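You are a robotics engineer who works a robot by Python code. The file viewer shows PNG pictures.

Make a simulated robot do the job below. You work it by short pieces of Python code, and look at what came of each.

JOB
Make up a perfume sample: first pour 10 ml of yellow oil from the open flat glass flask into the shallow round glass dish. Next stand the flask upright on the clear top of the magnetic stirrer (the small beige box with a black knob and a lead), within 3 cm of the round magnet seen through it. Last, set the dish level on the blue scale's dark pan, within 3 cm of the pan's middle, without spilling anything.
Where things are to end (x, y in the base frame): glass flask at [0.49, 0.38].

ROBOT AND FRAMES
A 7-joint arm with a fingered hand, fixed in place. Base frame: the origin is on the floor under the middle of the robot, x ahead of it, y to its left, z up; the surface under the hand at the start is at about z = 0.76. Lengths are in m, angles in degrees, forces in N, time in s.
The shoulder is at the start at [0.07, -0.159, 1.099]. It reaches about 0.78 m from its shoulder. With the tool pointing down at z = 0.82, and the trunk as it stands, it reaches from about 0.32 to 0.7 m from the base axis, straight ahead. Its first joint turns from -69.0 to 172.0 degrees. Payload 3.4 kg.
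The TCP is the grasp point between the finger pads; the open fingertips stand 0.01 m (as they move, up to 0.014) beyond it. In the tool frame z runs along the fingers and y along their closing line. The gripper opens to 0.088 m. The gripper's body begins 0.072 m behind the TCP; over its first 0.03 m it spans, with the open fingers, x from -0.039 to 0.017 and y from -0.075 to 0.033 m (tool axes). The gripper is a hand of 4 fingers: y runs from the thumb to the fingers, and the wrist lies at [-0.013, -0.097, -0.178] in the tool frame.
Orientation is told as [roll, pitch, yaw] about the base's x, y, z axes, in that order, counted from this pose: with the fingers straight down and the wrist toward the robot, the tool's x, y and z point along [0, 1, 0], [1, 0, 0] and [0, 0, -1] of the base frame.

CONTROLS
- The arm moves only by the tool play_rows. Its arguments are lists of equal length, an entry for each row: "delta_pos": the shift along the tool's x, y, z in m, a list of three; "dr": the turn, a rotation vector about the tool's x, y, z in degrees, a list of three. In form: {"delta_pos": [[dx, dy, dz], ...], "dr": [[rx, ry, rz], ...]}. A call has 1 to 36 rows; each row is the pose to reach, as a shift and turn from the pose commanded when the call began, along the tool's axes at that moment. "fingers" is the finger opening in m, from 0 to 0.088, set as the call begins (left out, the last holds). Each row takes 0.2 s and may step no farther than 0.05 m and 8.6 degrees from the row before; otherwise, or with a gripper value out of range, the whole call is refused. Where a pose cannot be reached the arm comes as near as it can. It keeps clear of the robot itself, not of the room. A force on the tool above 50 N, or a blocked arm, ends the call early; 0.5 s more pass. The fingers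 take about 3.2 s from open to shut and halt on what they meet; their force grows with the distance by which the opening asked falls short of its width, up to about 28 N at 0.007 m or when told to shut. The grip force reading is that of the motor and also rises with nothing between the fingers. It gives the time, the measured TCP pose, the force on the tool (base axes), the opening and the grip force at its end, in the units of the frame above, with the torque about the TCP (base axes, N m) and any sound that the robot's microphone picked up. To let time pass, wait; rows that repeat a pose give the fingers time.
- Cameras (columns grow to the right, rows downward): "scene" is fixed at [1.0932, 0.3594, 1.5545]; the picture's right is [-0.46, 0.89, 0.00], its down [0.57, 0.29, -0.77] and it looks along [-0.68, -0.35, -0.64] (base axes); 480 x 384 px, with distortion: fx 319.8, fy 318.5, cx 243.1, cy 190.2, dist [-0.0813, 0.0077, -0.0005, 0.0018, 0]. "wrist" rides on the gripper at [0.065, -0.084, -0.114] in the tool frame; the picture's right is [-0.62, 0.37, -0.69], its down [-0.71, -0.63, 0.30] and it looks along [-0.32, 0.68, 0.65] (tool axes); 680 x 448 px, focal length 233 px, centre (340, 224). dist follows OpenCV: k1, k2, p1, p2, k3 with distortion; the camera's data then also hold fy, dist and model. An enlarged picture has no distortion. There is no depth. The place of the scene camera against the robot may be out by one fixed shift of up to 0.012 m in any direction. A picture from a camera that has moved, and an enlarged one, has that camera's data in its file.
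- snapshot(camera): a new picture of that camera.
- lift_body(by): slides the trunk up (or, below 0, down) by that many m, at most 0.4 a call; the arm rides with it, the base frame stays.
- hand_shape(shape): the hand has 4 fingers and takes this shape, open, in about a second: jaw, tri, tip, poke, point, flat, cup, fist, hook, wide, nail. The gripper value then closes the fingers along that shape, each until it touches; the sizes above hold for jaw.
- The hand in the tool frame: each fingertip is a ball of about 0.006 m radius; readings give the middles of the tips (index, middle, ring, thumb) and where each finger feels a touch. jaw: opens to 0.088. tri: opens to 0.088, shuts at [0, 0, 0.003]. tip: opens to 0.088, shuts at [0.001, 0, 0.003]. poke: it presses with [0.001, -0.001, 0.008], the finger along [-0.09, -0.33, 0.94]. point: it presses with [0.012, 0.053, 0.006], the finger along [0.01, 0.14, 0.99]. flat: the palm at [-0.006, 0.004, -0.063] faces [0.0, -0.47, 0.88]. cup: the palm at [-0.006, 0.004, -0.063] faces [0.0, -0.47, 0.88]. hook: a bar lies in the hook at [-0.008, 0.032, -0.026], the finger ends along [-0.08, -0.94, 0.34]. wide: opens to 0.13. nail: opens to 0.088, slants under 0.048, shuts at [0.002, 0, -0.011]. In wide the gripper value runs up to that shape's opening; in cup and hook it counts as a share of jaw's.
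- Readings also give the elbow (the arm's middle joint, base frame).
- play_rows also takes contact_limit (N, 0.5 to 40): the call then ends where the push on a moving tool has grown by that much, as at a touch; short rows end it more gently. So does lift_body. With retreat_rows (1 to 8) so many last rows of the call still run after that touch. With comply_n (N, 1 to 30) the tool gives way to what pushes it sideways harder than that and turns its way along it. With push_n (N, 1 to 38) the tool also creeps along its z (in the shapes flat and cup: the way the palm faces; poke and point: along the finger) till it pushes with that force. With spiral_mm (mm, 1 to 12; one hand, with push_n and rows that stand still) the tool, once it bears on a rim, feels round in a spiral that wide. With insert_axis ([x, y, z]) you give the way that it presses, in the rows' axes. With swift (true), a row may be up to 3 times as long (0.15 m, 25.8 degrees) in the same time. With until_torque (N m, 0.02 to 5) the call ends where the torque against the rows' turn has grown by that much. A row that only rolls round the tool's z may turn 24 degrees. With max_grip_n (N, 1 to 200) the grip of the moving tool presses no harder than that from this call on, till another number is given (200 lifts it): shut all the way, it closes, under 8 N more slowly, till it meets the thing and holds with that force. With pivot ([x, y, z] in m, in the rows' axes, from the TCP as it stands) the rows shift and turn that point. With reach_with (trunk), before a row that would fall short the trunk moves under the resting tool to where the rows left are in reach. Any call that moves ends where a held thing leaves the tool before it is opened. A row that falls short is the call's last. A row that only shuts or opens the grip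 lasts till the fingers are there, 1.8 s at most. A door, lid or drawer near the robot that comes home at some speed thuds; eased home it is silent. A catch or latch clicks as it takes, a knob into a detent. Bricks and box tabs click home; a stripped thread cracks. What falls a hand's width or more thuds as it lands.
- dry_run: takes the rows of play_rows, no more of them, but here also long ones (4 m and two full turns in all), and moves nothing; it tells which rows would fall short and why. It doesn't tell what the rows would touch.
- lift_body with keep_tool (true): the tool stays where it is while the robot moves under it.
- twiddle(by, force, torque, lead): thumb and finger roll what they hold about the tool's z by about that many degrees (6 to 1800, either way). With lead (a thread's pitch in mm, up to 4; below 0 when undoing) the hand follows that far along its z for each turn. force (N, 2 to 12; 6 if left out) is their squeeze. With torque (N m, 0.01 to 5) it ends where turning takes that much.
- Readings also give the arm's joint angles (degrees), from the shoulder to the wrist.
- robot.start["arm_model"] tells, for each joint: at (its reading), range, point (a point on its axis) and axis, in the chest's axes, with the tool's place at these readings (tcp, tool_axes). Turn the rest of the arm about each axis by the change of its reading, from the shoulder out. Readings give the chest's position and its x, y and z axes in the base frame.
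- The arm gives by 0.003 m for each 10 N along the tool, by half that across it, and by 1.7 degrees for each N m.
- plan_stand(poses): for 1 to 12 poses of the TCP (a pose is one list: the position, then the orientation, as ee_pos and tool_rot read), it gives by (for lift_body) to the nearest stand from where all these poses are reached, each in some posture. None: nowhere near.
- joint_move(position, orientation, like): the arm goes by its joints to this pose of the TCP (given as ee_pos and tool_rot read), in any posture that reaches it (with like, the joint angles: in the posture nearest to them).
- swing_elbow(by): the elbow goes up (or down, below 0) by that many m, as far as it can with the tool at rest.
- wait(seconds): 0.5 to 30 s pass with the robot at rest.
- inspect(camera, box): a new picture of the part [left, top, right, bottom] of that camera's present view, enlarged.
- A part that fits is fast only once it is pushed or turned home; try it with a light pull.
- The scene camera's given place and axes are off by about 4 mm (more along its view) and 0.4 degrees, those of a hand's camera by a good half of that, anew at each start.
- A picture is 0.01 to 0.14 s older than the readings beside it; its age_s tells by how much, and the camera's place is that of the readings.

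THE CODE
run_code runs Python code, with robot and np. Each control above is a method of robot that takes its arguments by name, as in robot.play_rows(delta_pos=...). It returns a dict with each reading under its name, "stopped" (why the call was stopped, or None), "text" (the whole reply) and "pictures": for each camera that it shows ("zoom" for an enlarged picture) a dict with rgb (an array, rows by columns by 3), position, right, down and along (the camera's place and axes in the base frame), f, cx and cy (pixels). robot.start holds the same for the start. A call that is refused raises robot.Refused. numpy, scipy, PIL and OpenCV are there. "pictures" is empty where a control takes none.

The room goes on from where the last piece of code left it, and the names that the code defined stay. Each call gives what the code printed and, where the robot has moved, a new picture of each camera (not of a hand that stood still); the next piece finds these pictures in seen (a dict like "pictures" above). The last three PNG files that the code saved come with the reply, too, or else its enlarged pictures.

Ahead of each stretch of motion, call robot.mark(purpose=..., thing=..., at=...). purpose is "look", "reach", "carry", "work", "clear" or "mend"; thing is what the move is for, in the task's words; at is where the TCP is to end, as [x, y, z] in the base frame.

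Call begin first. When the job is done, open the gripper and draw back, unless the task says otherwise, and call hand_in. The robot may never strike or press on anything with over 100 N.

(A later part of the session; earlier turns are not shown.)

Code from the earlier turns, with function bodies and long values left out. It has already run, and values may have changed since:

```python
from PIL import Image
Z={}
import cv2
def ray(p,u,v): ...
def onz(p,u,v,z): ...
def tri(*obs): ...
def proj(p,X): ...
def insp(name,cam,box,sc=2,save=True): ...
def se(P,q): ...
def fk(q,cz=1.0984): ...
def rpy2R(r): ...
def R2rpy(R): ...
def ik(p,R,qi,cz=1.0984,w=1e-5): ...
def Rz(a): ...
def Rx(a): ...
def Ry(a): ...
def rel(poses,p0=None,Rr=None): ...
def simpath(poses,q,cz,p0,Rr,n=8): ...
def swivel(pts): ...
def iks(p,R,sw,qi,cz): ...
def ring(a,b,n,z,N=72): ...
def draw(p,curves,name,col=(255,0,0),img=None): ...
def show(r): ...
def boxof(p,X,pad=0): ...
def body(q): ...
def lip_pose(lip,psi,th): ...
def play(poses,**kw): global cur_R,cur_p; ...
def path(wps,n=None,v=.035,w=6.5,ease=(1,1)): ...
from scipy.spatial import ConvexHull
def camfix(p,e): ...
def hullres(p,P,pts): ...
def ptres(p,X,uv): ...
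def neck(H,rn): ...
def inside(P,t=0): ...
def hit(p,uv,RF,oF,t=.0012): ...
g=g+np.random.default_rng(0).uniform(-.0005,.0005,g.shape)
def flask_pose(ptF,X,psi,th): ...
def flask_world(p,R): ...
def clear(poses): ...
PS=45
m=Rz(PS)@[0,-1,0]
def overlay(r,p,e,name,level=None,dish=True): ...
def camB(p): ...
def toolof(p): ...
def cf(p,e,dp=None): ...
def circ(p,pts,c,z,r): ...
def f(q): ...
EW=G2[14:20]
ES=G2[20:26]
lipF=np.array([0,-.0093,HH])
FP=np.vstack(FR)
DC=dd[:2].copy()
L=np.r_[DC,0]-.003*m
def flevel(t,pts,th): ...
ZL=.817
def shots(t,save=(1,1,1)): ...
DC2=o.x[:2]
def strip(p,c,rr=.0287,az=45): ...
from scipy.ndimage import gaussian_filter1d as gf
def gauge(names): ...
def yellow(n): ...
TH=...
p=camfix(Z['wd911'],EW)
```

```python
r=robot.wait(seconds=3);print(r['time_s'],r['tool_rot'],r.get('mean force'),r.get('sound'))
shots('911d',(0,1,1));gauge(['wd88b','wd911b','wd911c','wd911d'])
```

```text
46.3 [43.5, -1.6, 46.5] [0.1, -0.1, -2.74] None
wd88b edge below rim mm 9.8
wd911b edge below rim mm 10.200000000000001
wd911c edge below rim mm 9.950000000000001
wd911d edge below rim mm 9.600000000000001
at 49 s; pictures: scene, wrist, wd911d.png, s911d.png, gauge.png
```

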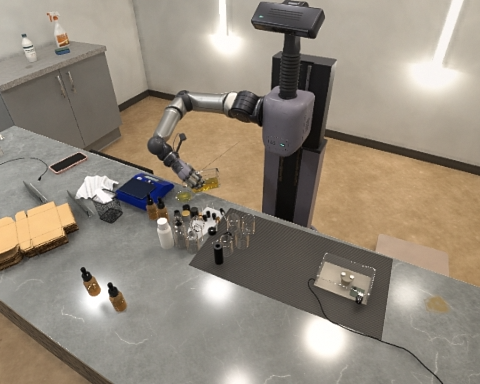

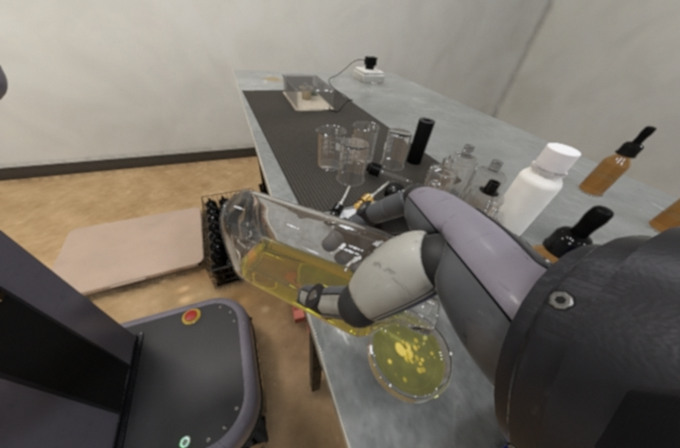

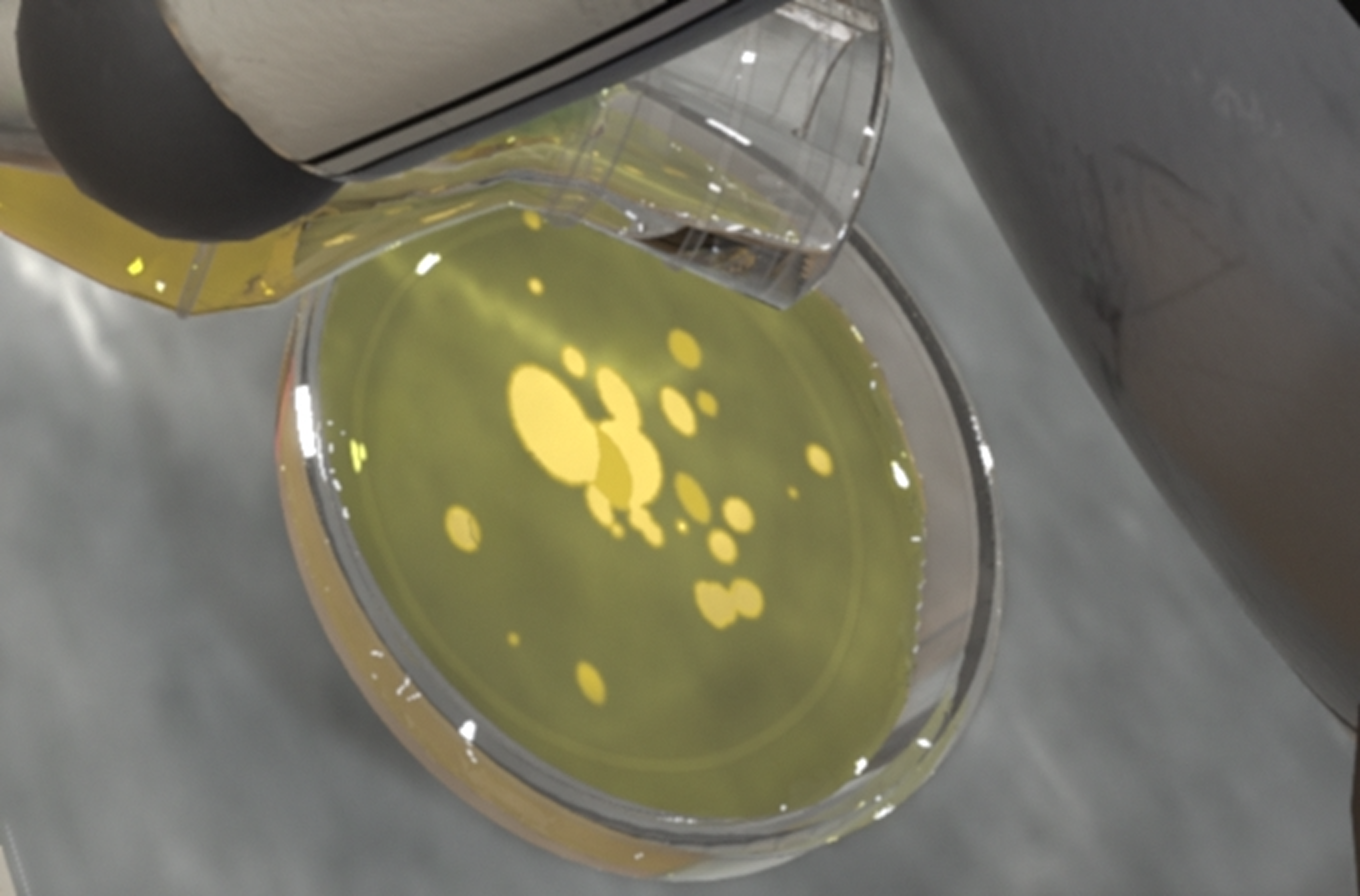

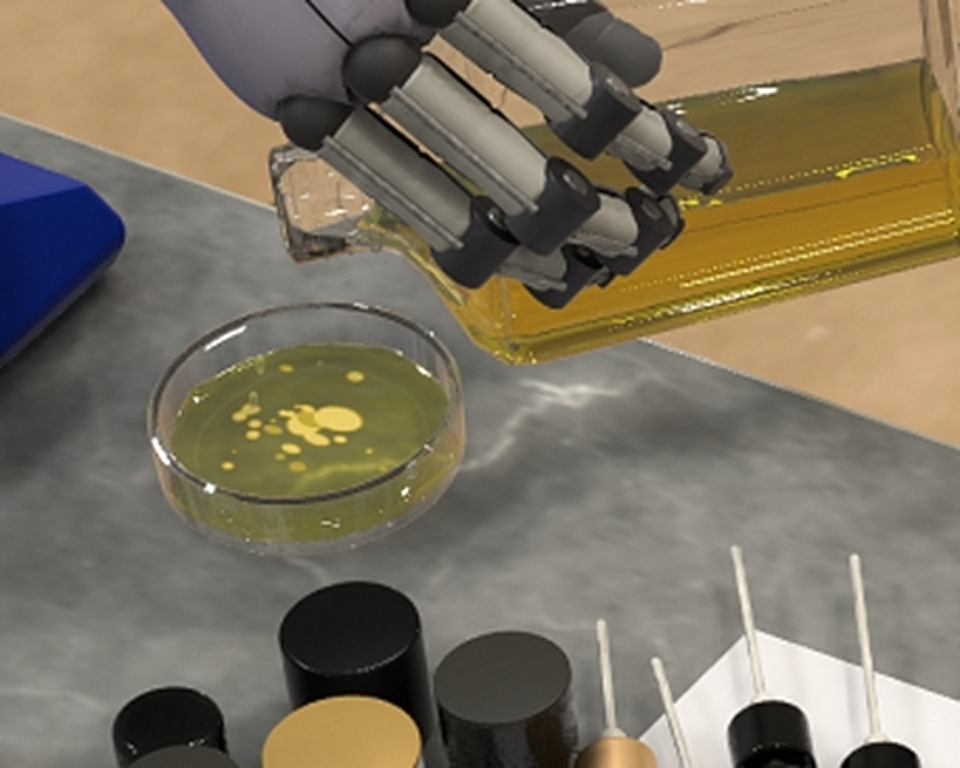

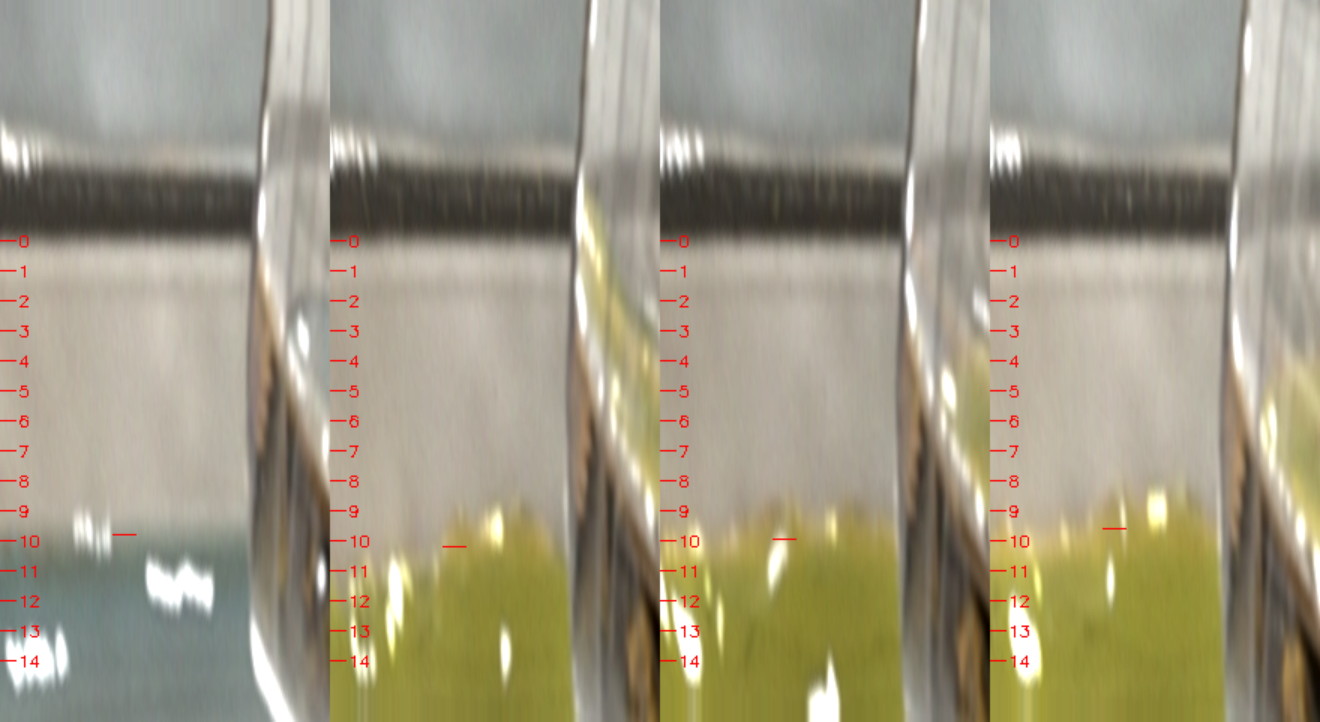

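```python
r=robot.wait(seconds=4);print(r['time_s'],r['tool_rot'],r.get('mean force'),r.get('sound'))
shots('911e',(0,1,1));gauge(['wd88b','wd911c','wd911d','wd911e'])
```

```text
53.6 [43.5, -1.6, 46.5] [-0.09, 0.0, -2.58] None
wd88b edge below rim mm 9.8
wd911c edge below rim mm 9.950000000000001
wd911d edge below rim mm 9.600000000000001
wd911e edge below rim mm 8.700000000000001
at 54 s; pictures: scene, wrist, wd911e.png, s911e.png, gauge.png
```

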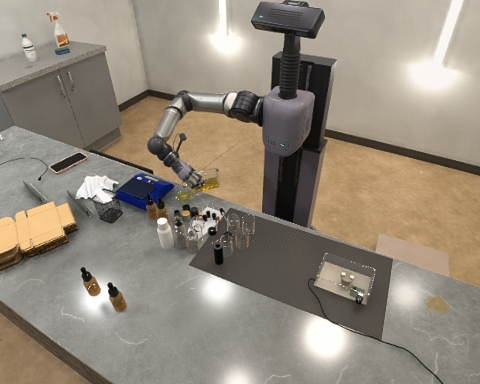

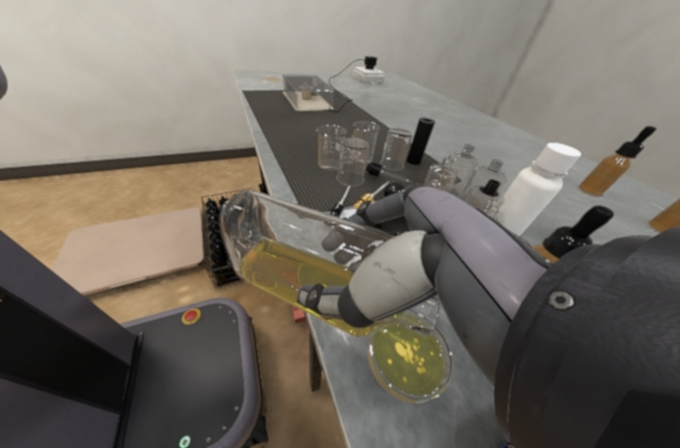

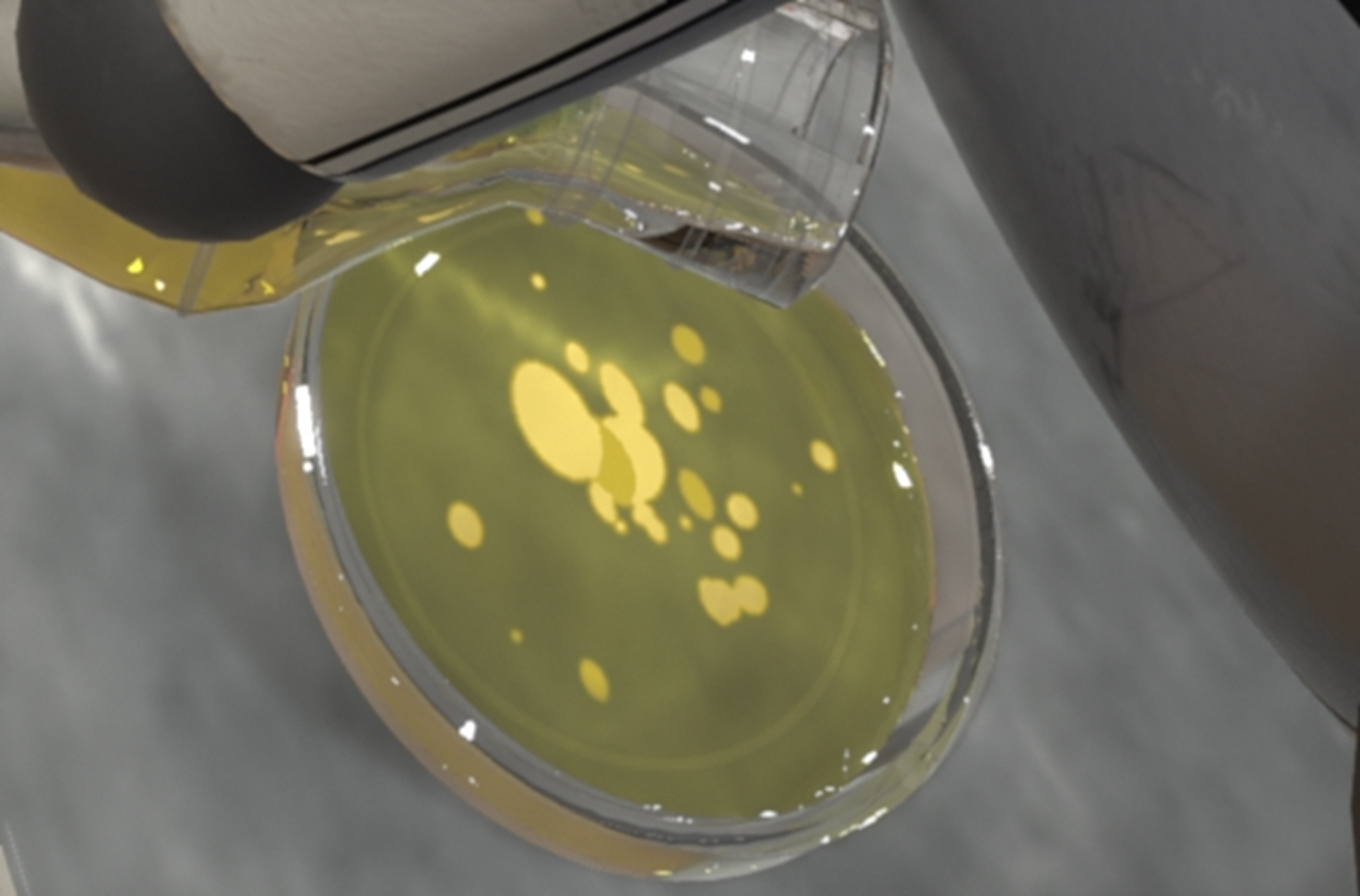

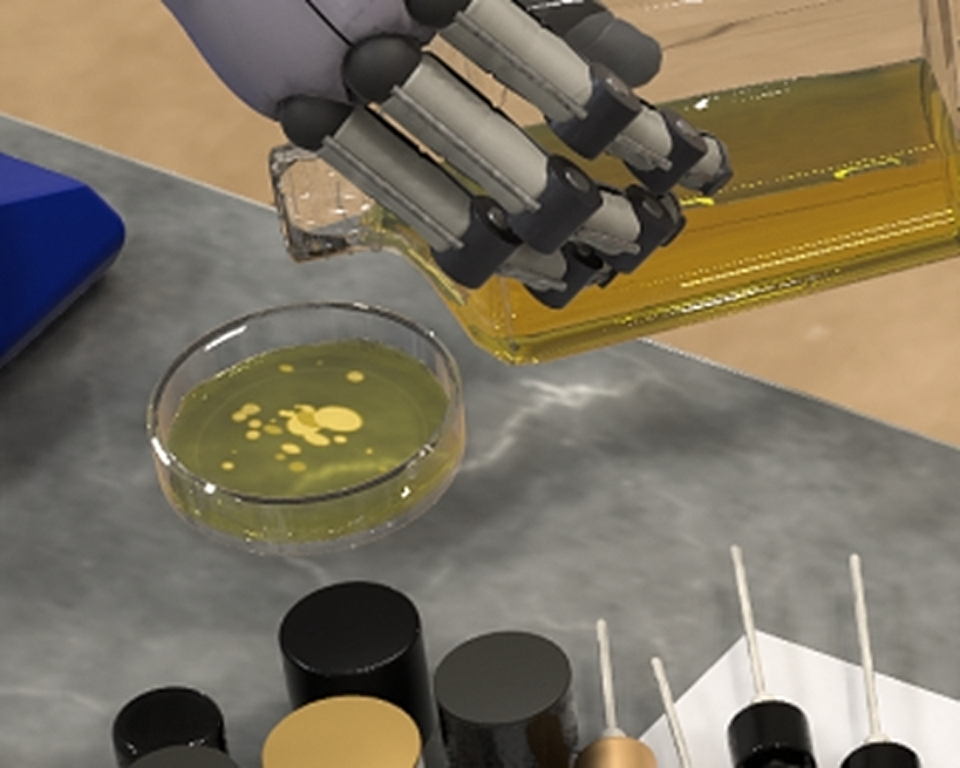

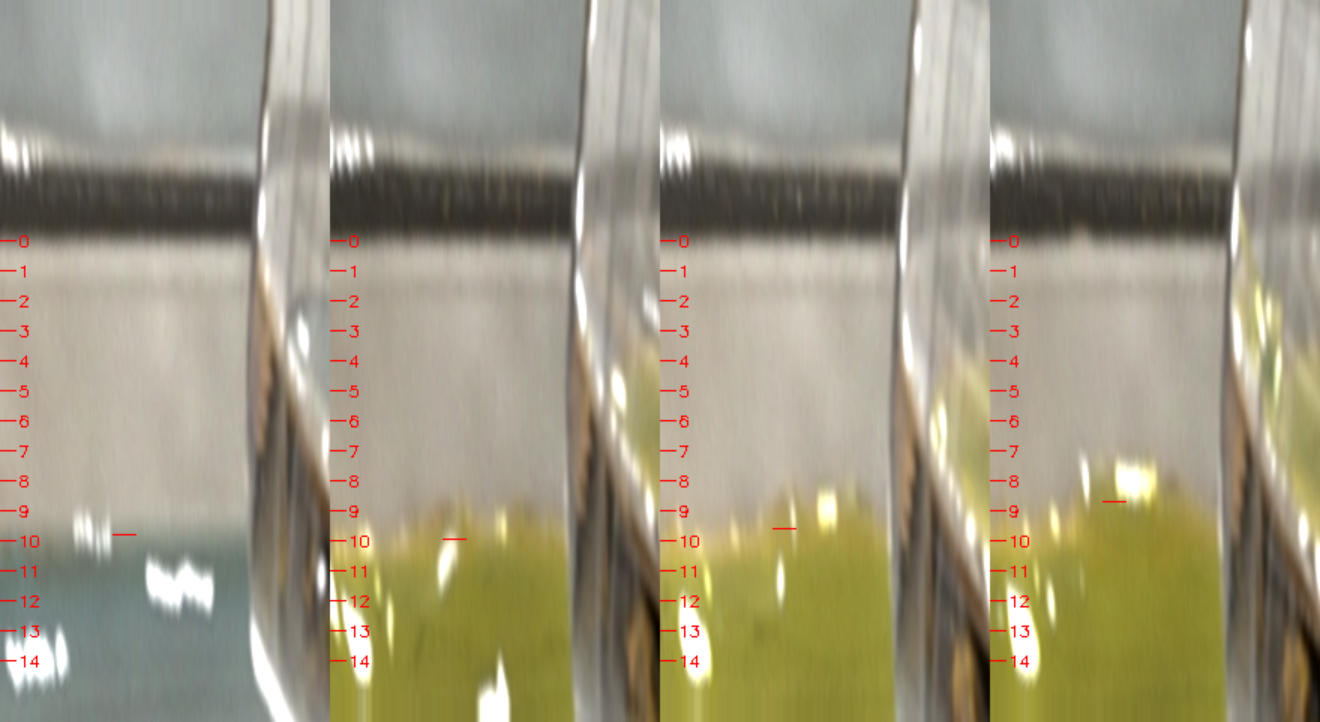

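```python
r=play(path([flask_pose(lipF,L+[0,0,ZL],PS,87.5)],n=6));print(r['time_s'],r['tool_rot'])
r=robot.wait(seconds=2);print(r['time_s'],r['tool_rot'],r.get('mean force'),r.get('sound'))
shots('B1',(1,1,0));gauge(['wd87c','wd911e','wdB1'])
```

```text
55.7 [40.0, -1.4, 46.5]
58.0 [40.0, -1.4, 46.5] [-0.07, -0.13, -2.57] None
wd87c edge below rim mm 9.850000000000001
wd911e edge below rim mm 8.700000000000001
wdB1 edge below rim mm 7.5
at 58 s; pictures: scene, wrist, wdB1.png, waB1.png, gauge.png
```

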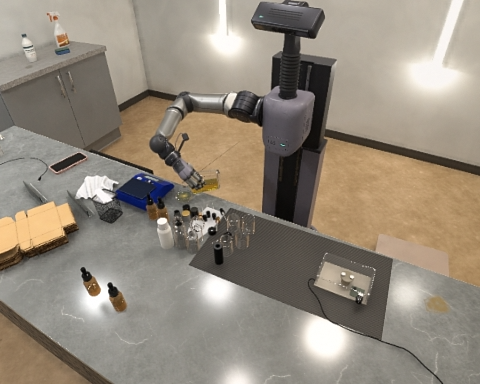

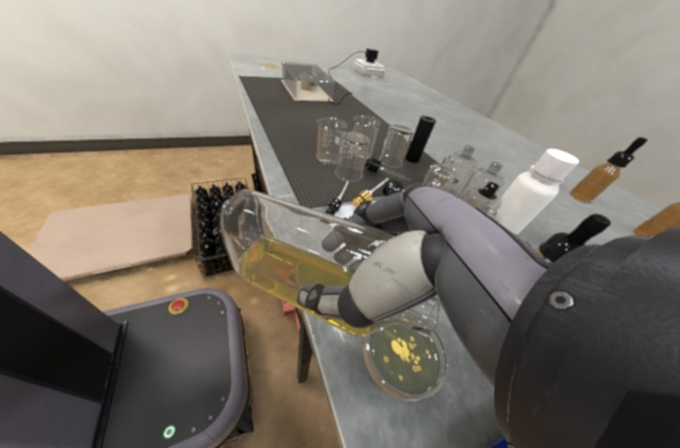

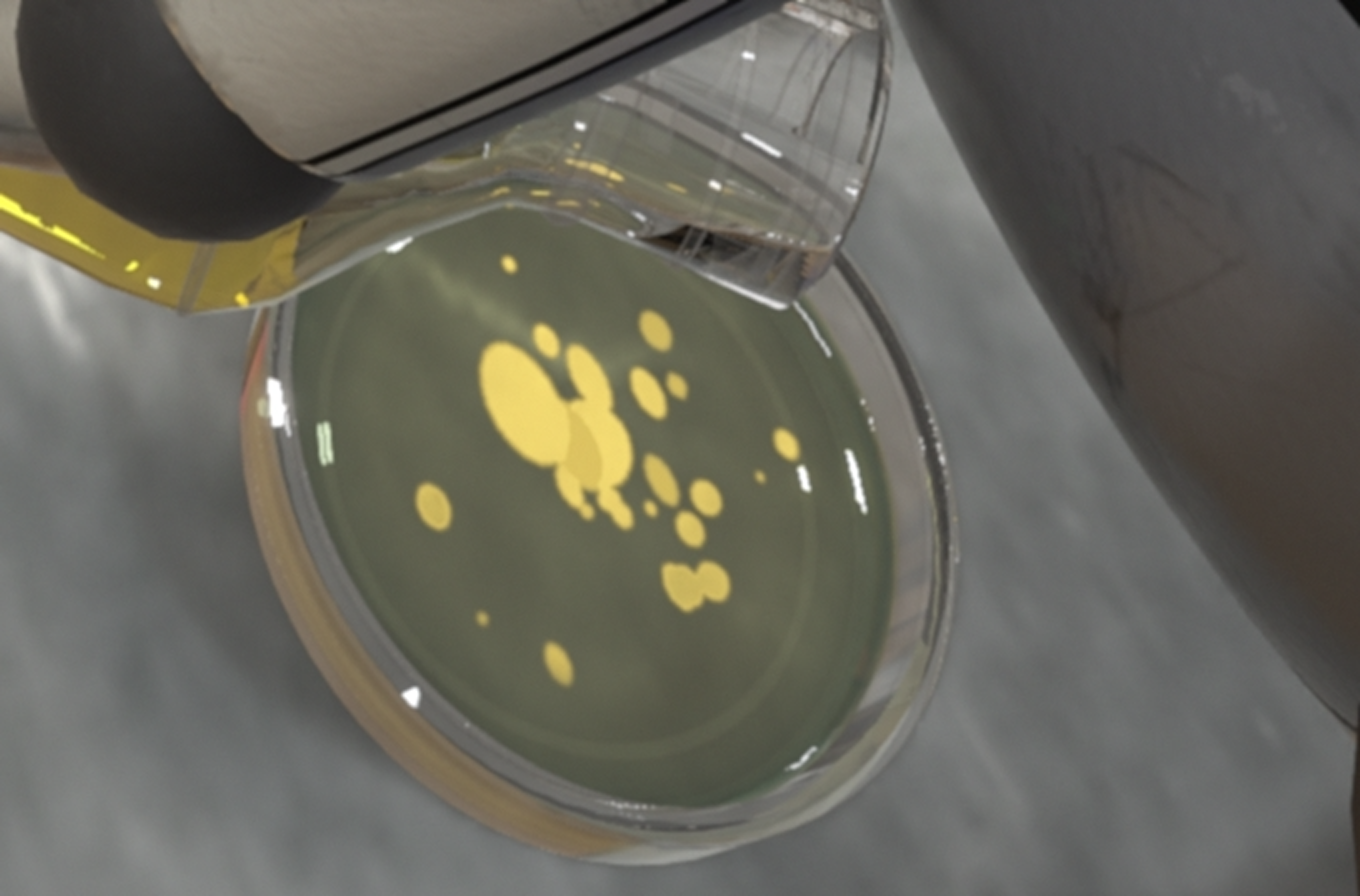

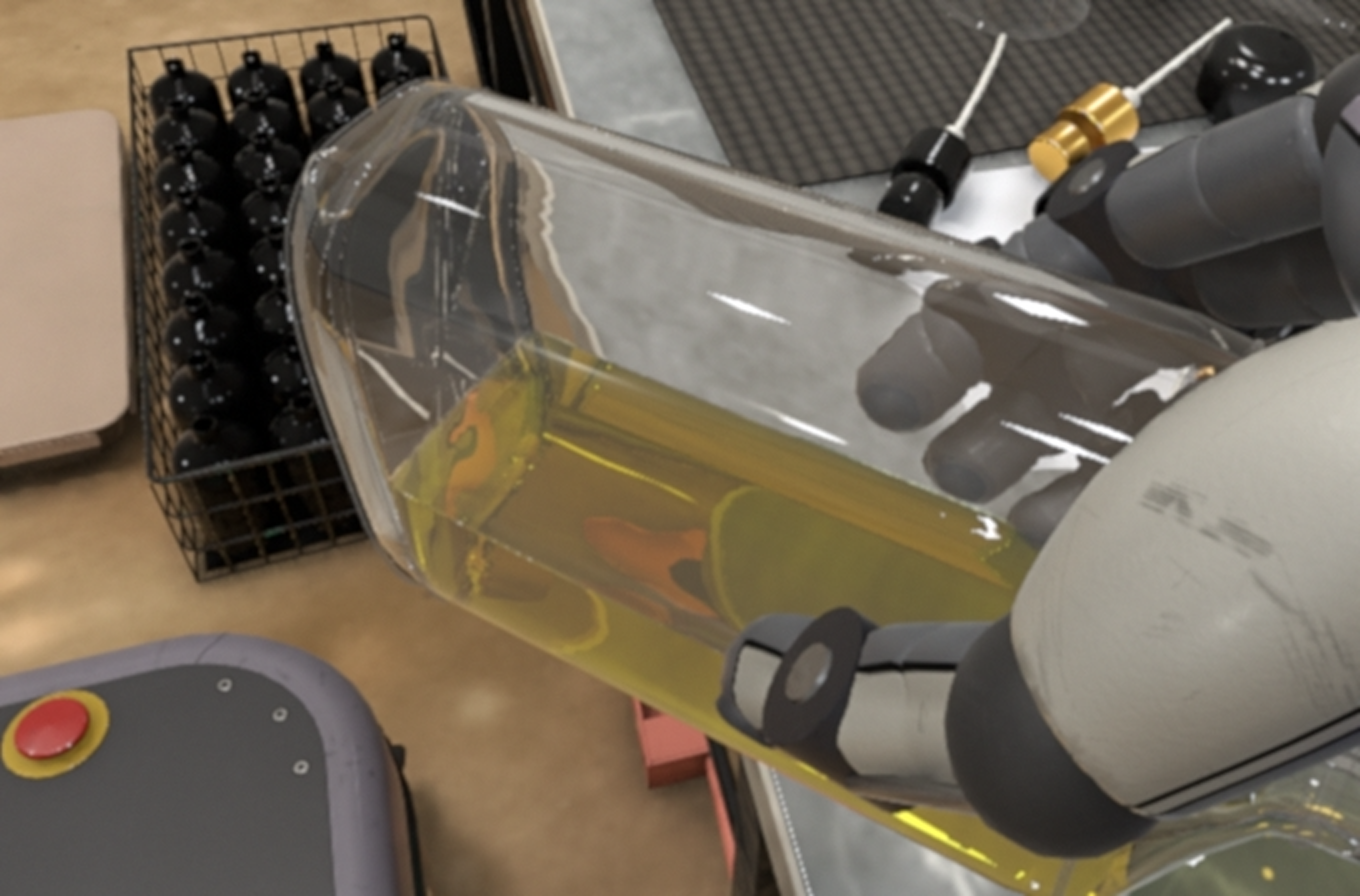

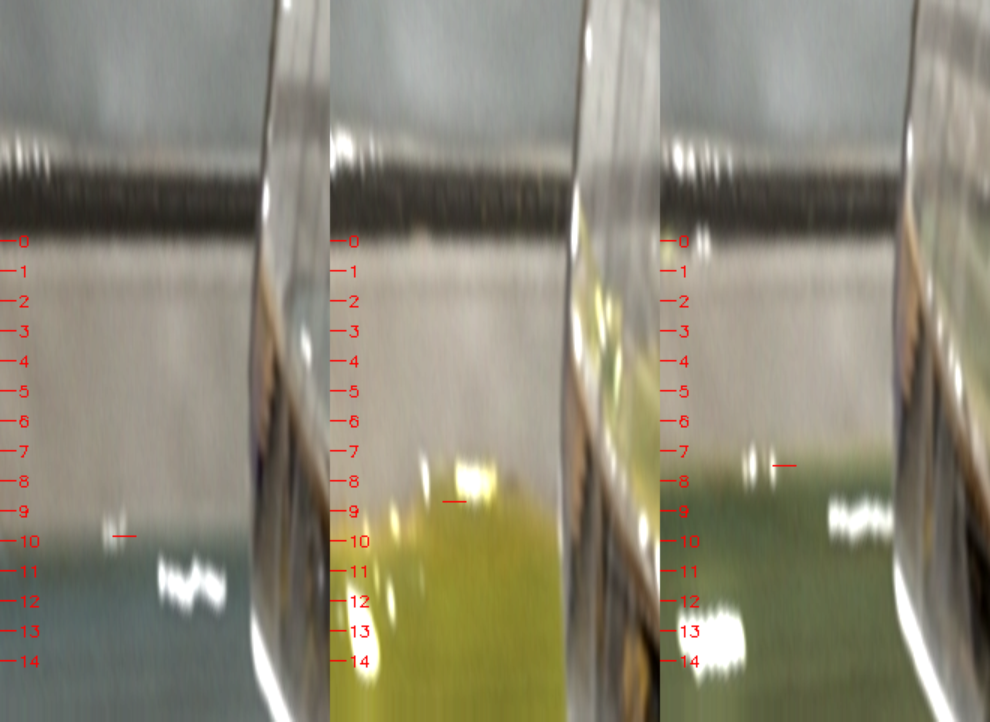

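```python
insp('sFB1','scene',[178,168,228,208],save=False)
def yel(n):
    im=Z[n]['rgb'].astype(float);return (im[...,0]+im[...,1])/2-im[...,2],im
def edge(n,x,y0,y1,sgn,sl=0,hw=6,key='sat'):
    Y,im=yel(n);A={'sat':Y/((im[...,0]+im[...,1])/2+1),'lum':im.mean(2)}[key].astype(np.float32)
    yy=np.arange(y0,y1,.25);dx=np.arange(-hw,hw+1)
    pr=cv2.remap(A,np.tile(x+dx,(len(yy),1)).astype(np.float32),(yy[:,None]+sl*dx).astype(np.float32),cv2.INTER_LINEAR).mean(1)
    d=gf(pr,6,order=1)*sgn;return yy[d.argmax()]
def scene_lv(n):
    xs=[770,800,830,860,890]
    far=np.array([edge(n,x,60,125,1,-.18) for x in xs]);near=np.array([edge(n,x,160,225,1,-.18) for x in xs]);bot=np.array([edge(n,x,318-(x-770)*.2-10,318-(x-770)*.2+20,-1,-.2) for x in xs])
    print(n,'bot-far',bot-far,(bot-far).mean(),'bot-near',bot-near,(bot-near).mean())
for n in('s87c','sB1'):scene_lv(n)
p=camfix(Z['sB1'],ES);X=np.array([.32,-.19,.815]);print('px/mm',np.diff(proj(p,[X,X+[0,0,.001]]),axis=0))
def wrist_lv(n):
    xs=[640,680,720,870,910]
    far=np.array([edge(n,x,365+(x-640)*.43-18,365+(x-640)*.43+30,1,.43) for x in xs]);bot=np.array([edge(n,x,690+(x-630)*.5-12,690+(x-630)*.5+12,-1,.5) for x in(640,660,780,800)])
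    print(n,far,far.mean(),bot,bot.mean())
for n in('wa87c','waB1'):wrist_lv(n)
p=camfix(Z['waB1'],EW);RF,oF=flask_world(*toolof(Z['waB1']));X=RF@[.017,-.007,.055]+oF;print(proj(p,X),'px/mm',np.diff(proj(p,[X,X+[0,0,.001]]),axis=0))
Image.fromarray(np.hstack([Z['sF87']['rgb'],Z['sFB1']['rgb']])).save('cmp.png')
Image.fromarray(np.hstack([cv2.resize(Z[n]['rgb'][280:580,120:500],None,fx=2.2,fy=2.2,interpolation=cv2.INTER_CUBIC) for n in('s87c','sB1')])).save('cmp2.png')
```

```text
s87c bot-far [225.75 225.5  225.75 226.   218.  ] 224.2 bot-near [119.5  119.75 116.25 116.75 119.5 ] 118.35
sB1 bot-far [219.5  218.25 217.75 217.75 217.  ] 218.05 bot-near [112.75 110.   109.75 110.5  111.  ] 110.8
px/mm [[-0.3618 -3.9852]]
wa87c [366.   384.95 401.15 462.9  479.35] 418.87 [691.5  702.   767.75 779.  ] 735.0625
waB1 [375.25 391.2  407.65 467.65 484.35] 425.21999999999997 [694.25 705.   771.75 782.  ] 738.25
[[853.7506 442.7731]] px/mm [[ 0.6531 -4.6111]]
at 58 s; pictures: cmp.png, cmp2.png
```

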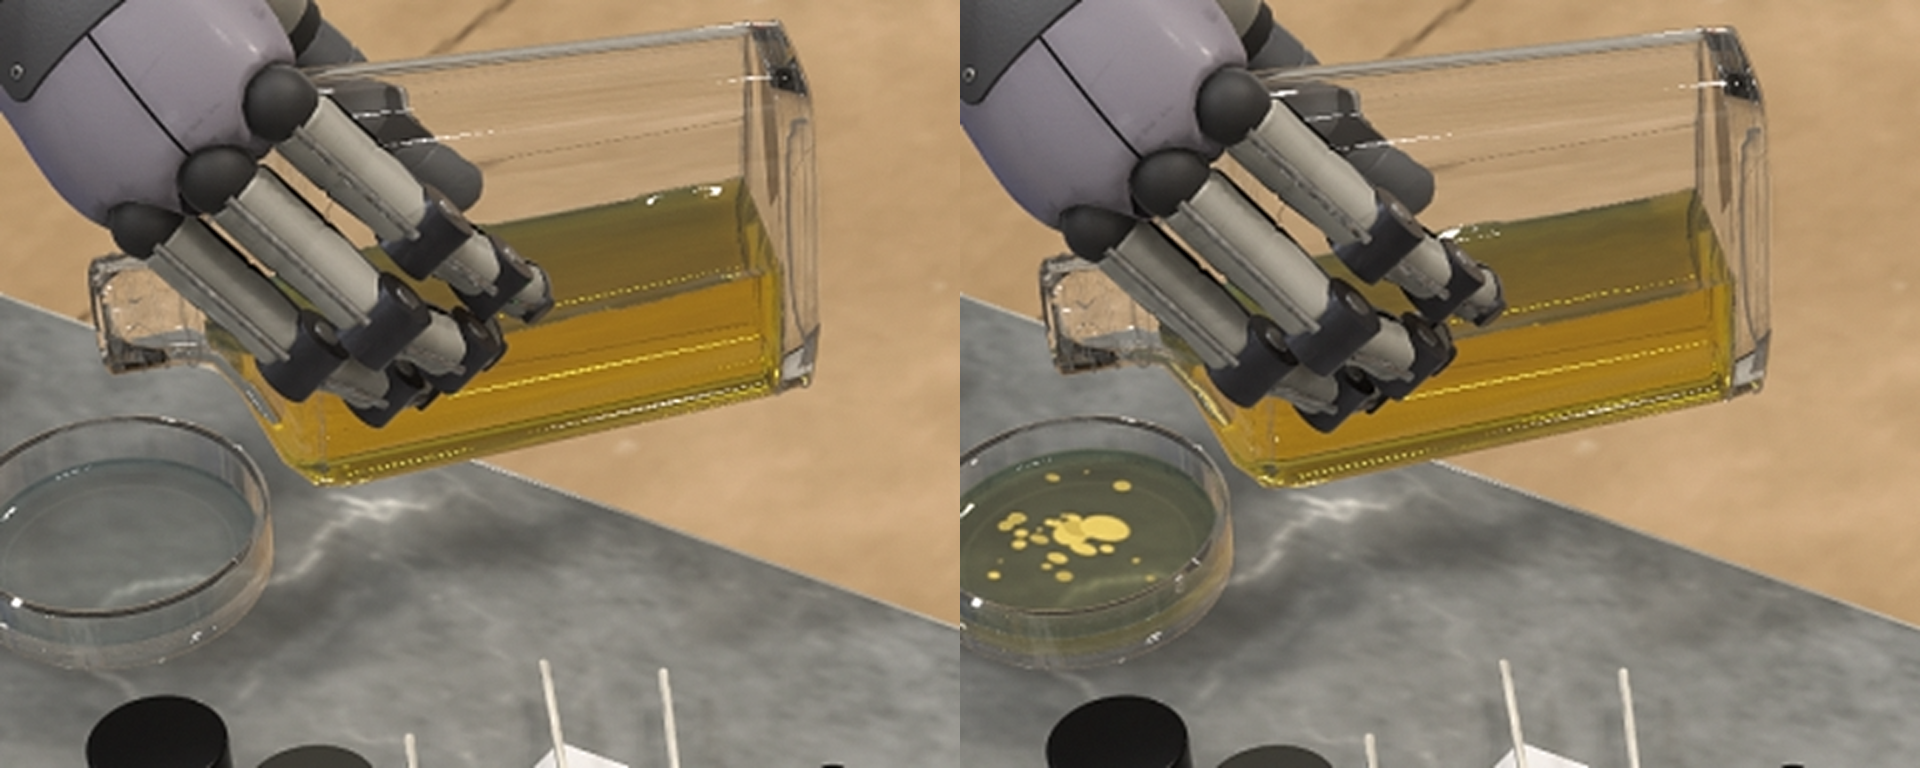

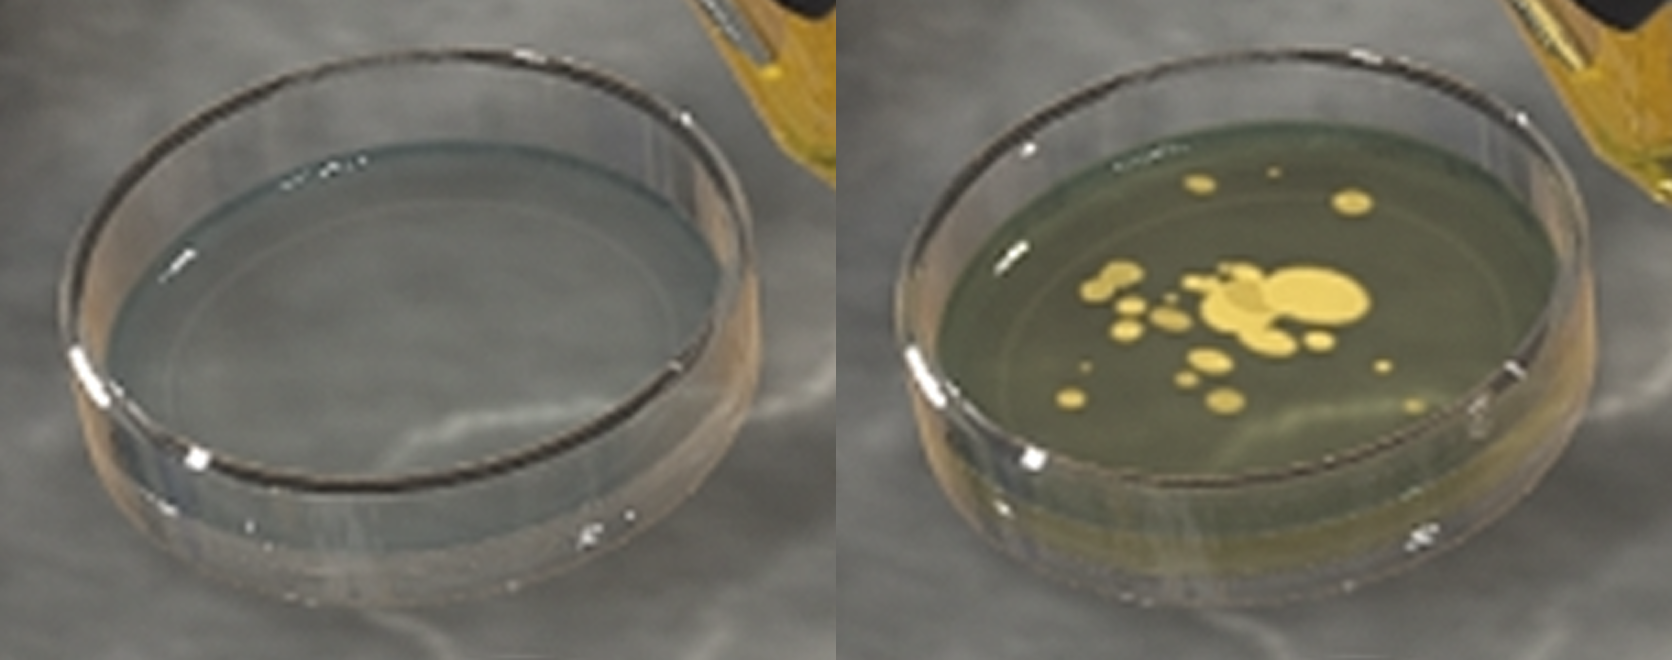

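```python
def robust_line(xs,ys,sl=None):
    xs=np.array(xs,float);ys=np.array(ys);ok=np.ones(len(xs),bool)
    for _ in range(4):
        c=np.polyfit(xs[ok],ys[ok],1) if sl is None else [sl,np.median((ys-sl*xs)[ok])]
        e=np.polyval(c,xs)-ys;ok=abs(e)<max(.8,2*np.median(abs(e)))
    return c
def scene_lv(n):
    p=camfix(Z[n],ES)
    xb=np.arange(560,930,12)
    pt,Rt=toolof(Z['wa'+n[1:]]);RF,oF=flask_world(pt,Rt)
    uv=proj(p,FP@RF.T+oF);hull=uv[ConvexHull(uv).vertices];lo=hull[hull[:,1]>np.interp(hull[:,0],[400,1100],[300,150])];lo=lo[lo[:,0].argsort()]
    yb=[edge(n,x,np.interp(x,*lo.T)-9,np.interp(x,*lo.T)+12,-1,-.2) for x in xb];cb=robust_line(xb,yb)
    xs=np.arange(750,905,10)
    far=np.array([edge(n,x,55,125,1,-.18) for x in xs]);near=np.array([edge(n,x,160-(x-830)*.18,215-(x-830)*.18,1,-.18) for x in xs])
    f_=np.polyval(robust_line(xs,far,-.17),830);n_=np.polyval(robust_line(xs,near,-.18),830);b_=np.polyval(cb,830)
    th=np.degrees(np.arccos(RF[2,2]))
    print(n,'th %.2f slope %.4f far %.1f near %.1f'%(th,cb[0],b_-f_,b_-n_));return th,cb[0],b_-f_,b_-n_
LV={n:scene_lv(n) for n in('s86','s87','s87c','s88a','s88b','s899','s911','s911b','s911d','s911e','sB1')}
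ref=np.array([LV[n] for n in('s86','s87','s87c','s88a','s88b','s899')])
for n in('s911','s911b','s911d','s911e','sB1'):
    print(n,[round((np.polyval(np.polyfit(ref[:,j],ref[:,k],1),LV[n][j])-LV[n][k])/4.05,2) for j in(0,1) for k in(2,3)])
for t,zb in((.0015,.004),(.002,.006),(.0025,.006)):
    cav=g[inside(g,t)&(g[:,2]>zb)];h=((cav-lipF)@Rx(87.5).T)[:,2];print(t,'ml/mm',((h>-.003)&(h<.001)).sum()/4000,'upright',((cav[:,2]>.046)&(cav[:,2]<.052)).sum()/6000)
```

```text
s86 th 85.91 slope -0.2378 far 211.2 near 113.2
s87 th 87.51 slope -0.2127 far 223.8 near 117.6
s87c th 87.51 slope -0.2123 far 223.9 near 116.9
s88a th 88.55 slope -0.2289 far 224.1 near 116.9
s88b th 88.55 slope -0.2279 far 224.6 near 117.9
s899 th 89.91 slope -0.2406 far 218.4 near 111.3
s911 th 91.03 slope -0.2708 far 215.6 near 113.9
s911b th 91.03 slope -0.2656 far 214.1 near 116.6
s911d th 91.03 slope -0.2552 far 213.7 near 104.1
s911e th 91.03 slope -0.2556 far 213.8 near 103.7
sB1 th 87.55 slope -0.2585 far 201.3 near 94.4
s911 [np.float64(2.69), np.float64(0.19), np.float64(-1.87), np.float64(-1.49)]
s911b [np.float64(3.07), np.float64(-0.48), np.float64(-1.12), np.float64(-1.94)]
s911d [np.float64(3.16), np.float64(2.63), np.float64(-0.27), np.float64(1.62)]
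s911e [np.float64(3.15), np.float64(2.72), np.float64(-0.31), np.float64(1.7)]
sB1 [np.float64(4.66), np.float64(5.27), np.float64(2.55), np.float64(3.86)]
0.0015 ml/mm 3.95975 upright 2.5428333333333333
0.002 ml/mm 3.74775 upright 2.4386666666666668
0.0025 ml/mm 3.60625 upright 2.3345
at 58 s; pictures: none, as the robot has not moved
```

```python
def edge2(A,x,y0,y1,sgn,sl,hw=6):
    yy=np.arange(y0,y1,.25);dx=np.arange(-hw,hw+1)
    pr=cv2.remap(A.astype(np.float32),np.tile(x+dx,(len(yy),1)).astype(np.float32),(yy[:,None]+sl*dx).astype(np.float32),cv2.INTER_LINEAR).mean(1)
    return yy[(gf(pr,6,order=1)*sgn).argmax()]
def scene_lv(n):
    im=Z[n]['rgb'].astype(float)
    xb=np.arange(540,930,10);yb=[edge2(im[...,2],x,366-(x-540)*.21-18,366-(x-540)*.21+18,1,-.21) for x in xb];cb=robust_line(xb,yb)
    xs=np.arange(750,905,10)
    far=np.array([edge2(im[...,2],x,55,125,-1,-.18) for x in xs]);near=np.array([edge2(im[...,0]-im[...,2],x,165-(x-830)*.18,210-(x-830)*.18,1,-.18) for x in xs])
    f_=np.polyval(robust_line(xs,far,-.17),830);n_=np.polyval(robust_line(xs,near,-.18),830);b_=np.polyval(cb,830)
    RF,oF=flask_world(*toolof(Z['wa'+n[1:]]));th=np.degrees(np.arccos(RF[2,2]))
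    print(n,'th %.2f slope %.4f far %.1f near %.1f'%(th,cb[0],b_-f_,b_-n_));return th,cb[0],b_-f_,b_-n_
LV={n:scene_lv(n) for n in('s86','s87','s87c','s88a','s88b','s899','s911','s911b','s911d','s911e','sB1')}
ref=np.array([LV[n] for n in('s86','s87','s87c','s88a','s88b','s899')])
def drop(n):
    if n not in LV: LV[n]=scene_lv(n)
    print(n,'drop mm',[round(float(np.polyval(np.polyfit(ref[:,j],ref[:,k],1),LV[n][j])-LV[n][k])/4.05,2) for j in(0,1) for k in(2,3)])
for n in('s911','s911b','s911d','s911e','sB1'):drop(n)
print(tri((camfix(Z['wdB1'],EW),433,507),(camfix(Z['sB1'],ES),120+(1352-836)/2.2,280+202/2.2)))
```

```text
s86 th 85.91 slope -0.2322 far 220.2 near 114.2
s87 th 87.51 slope -0.2779 far 211.0 near 104.1
s87c th 87.51 slope -0.2779 far 211.0 near 104.2
s88a th 88.55 slope -0.2267 far 225.7 near 117.8
s88b th 88.55 slope -0.2267 far 226.3 near 118.3
s899 th 89.91 slope -0.2400 far 220.8 near 112.7
s911 th 91.03 slope -0.2670 far 222.8 near 113.4
s911b th 91.03 slope -0.2592 far 216.4 near 115.5
s911d th 91.03 slope -0.2504 far 215.5 near 107.1
s911e th 91.03 slope -0.2501 far 216.5 near 106.6
sB1 th 87.55 slope -0.2035 far 219.4 near 111.5
s911 drop mm [0.48, 0.53, -2.23, -1.64]
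s911b drop mm [2.07, 0.01, -0.13, -1.68]
s911d drop mm [2.28, 2.1, 0.67, 0.97]
s911e drop mm [2.04, 2.21, 0.46, 1.1]
sB1 drop mm [-0.25, -0.04, 2.84, 2.84]
(array([ 0.3727, -0.2593,  0.7686]), [0.0005, 0.0005])
at 58 s; pictures: none, as the robot has not moved
```

```python
def scene_lv(n):
    im=Z[n]['rgb'].astype(float);mk=cv2.morphologyEx(((im[...,2]<.33*im[...,0])&(im[...,0]>50)).astype(np.uint8),cv2.MORPH_CLOSE,np.ones((9,9),np.uint8))
    xb=np.arange(680,935,8);y0=[250+np.nonzero(mk[250:385,x])[0].max() for x in xb];c0=robust_line(xb,y0)
    yb=[edge2(im[...,2],x,np.polyval(c0,x)-3,np.polyval(c0,x)+8,1,c0[0]) for x in xb];cb=robust_line(xb,yb)
    xs=np.arange(750,905,10)
    far=np.array([edge2(im[...,2],x,55,125,-1,-.18) for x in xs]);near=np.array([edge2(im[...,0]-im[...,2],x,165-(x-830)*.18,210-(x-830)*.18,1,-.18) for x in xs])
    f_=np.polyval(robust_line(xs,far,-.17),830);n_=np.polyval(robust_line(xs,near,-.18),830);b_=np.polyval(cb,830)
    RF,oF=flask_world(*toolof(Z['wa'+n[1:]]));th=np.degrees(np.arccos(RF[2,2]))
    print(n,'th %.2f slope %.4f bot %.1f far %.1f near %.1f'%(th,cb[0],b_,b_-f_,b_-n_));return th,cb[0],b_-f_,b_-n_
LV={n:scene_lv(n) for n in('s86','s87','s87c','s88a','s88b','s899','s911','s911b','s911d','s911e','sB1')}
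ref=np.array([LV[n] for n in('s86','s87','s87c','s88a','s88b')])
def drop(n):
    if n not in LV: LV[n]=scene_lv(n)
    print(n,'drop mm',[round(float(np.mean(ref[:,k]+2.3*ref[:,0])-2.3*LV[n][0]-LV[n][k])/4.05,2) for k in(2,3)])
for n in LV:drop(n)
Image.fromarray(np.hstack([Z['s899']['rgb'],Z['sB1']['rgb']])).save('cmp.png')
```

```text
s86 th 85.91 slope -0.2272 bot 317.0 far 224.2 near 118.3
s87 th 87.51 slope -0.1727 bot 306.9 far 223.0 near 116.0
s87c th 87.51 slope -0.1739 bot 307.0 far 223.0 near 116.2
s88a th 88.55 slope -0.1813 bot 302.5 far 223.4 near 115.5
s88b th 88.55 slope -0.1837 bot 303.1 far 224.4 near 116.3
s899 th 89.91 slope -0.2492 bot 291.1 far 219.9 near 111.7
Traceback (most recent call last):
  File "code45", line 11, in <module>
    LV={n:scene_lv(n) for n in('s86','s87','s87c','s88a','s88b','s899','s911','s911b','s911d','s911e','sB1')}
          ~~~~~~~~^^^
  File "code45", line 4, in scene_lv
    xb=np.arange(680,935,8);y0=[250+np.nonzero(mk[250:385,x])[0].max() for x in xb];c0=robust_line(xb,y0)
                                    ~~~~~~~~~~~~~~~~~~~~~~~~~~~~~~~~^^
ValueError: zero-size array to reduction operation maximum which has no identity
at 58 s; pictures: none, as the robot has not moved
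```

```python
def sF(n):
    im=Z[n]['rgb'].astype(float);sat=im[...,0]-im[...,2]
    xt=np.arange(420,720,8);yt=[edge2(sat,x,58-(x-420)*.1-14,58-(x-420)*.1+16,-1,-.1) for x in xt];ct=robust_line(xt,yt)
    xs=np.arange(520,720,8);far=np.array([edge2(im[...,2],x,218-(x-520)*.18-12,218-(x-520)*.18+28,-1,-.18) for x in xs])
    xn=np.arange(570,720,8);near=np.array([edge2(sat,x,312-(x-570)*.2-12,312-(x-570)*.2+28,1,-.2) for x in xn])
    a=np.median(far-np.polyval(ct,xs)+.075*(xs-620));b=np.median(near-np.polyval(ct,xn)+.085*(xn-620))
    print(n,'top',ct,np.std(np.polyval(ct,xt)-yt),'far',a,'near',b);return np.array([a,b])
a=sF('sF87');b=sF('sFB1');print('drop mm',(b-a)/4.05,'ml',(b-a)/4.05*3.7)
```

```text
sF87 top [ -0.1083 103.1917] 0.13347199334946228 far 164.88571670861145 near 271.37719143232306
sFB1 top [ -0.1006 102.5755] 0.12416757108216457 far 169.05738975817926 near 276.73920368749316
drop mm [1.03  1.324] ml [3.8112 4.8986]
at 58 s; pictures: none, as the robot has not moved
```

```python
def sg(n):
    im=Z[n]['rgb'].astype(float);A=im[...,2]
    xs=np.arange(215,410,6);base=np.interp(xs,[215,250,290,330,370,410],[381,362,349,344,349,366]);sl=np.gradient(base,xs)
    e=np.array([edge2(A,x,b-24,b+24,-1,s_,3) for x,b,s_ in zip(xs,base,sl)])
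    d=np.sort(base-e);return d[4:-4].mean()/4.15
print({n:round(sg(n),2) for n in('s86','s87','s911','s911b','s911c','s911d','s911e','sB1')})
base_e=sg('s911e')
L=np.r_[DC,0]-.007*m
r=play(path([flask_pose(lipF,L+[0,0,ZL],PS,92.1)],n=12));print(r['time_s'],r['tool_rot'])
for i in range(5):
    r=robot.wait(seconds=2.5)
    insp('sC%d'%i,'scene',[168,174,218,214],save=False);v=5.6+2.53*(sg('sC%d'%i)-base_e);print(r['time_s'],round(v,2))
    if v>9.6: break
if v>9.6:
    r=play(path([flask_pose(lipF,L+[0,0,ZL],PS,87.5)],n=6));r=robot.wait(seconds=2);print('eased back')
Image.fromarray(Z['sC%d'%i]['rgb']).save('sC.png')
shots('C',(0,1,0));gauge(['wd87c','wd911e','wdB1','wdC'])
```

```text
{'s86': np.float64(0.66), 's87': np.float64(-2.93), 's911': np.float64(-2.55), 's911b': np.float64(-0.0), 's911c': np.float64(0.17), 's911d': np.float64(0.45), 's911e': np.float64(0.98), 'sB1': np.float64(2.85)}
60.5 [44.2, -1.4, 46.5]
63.4 10.44
eased back
wd87c edge below rim mm 9.850000000000001
wd911e edge below rim mm 8.700000000000001
wdB1 edge below rim mm 7.5
wdC edge below rim mm 7.4
at 67 s; pictures: scene, wrist, sC.png, wdC.png, gauge.png
```

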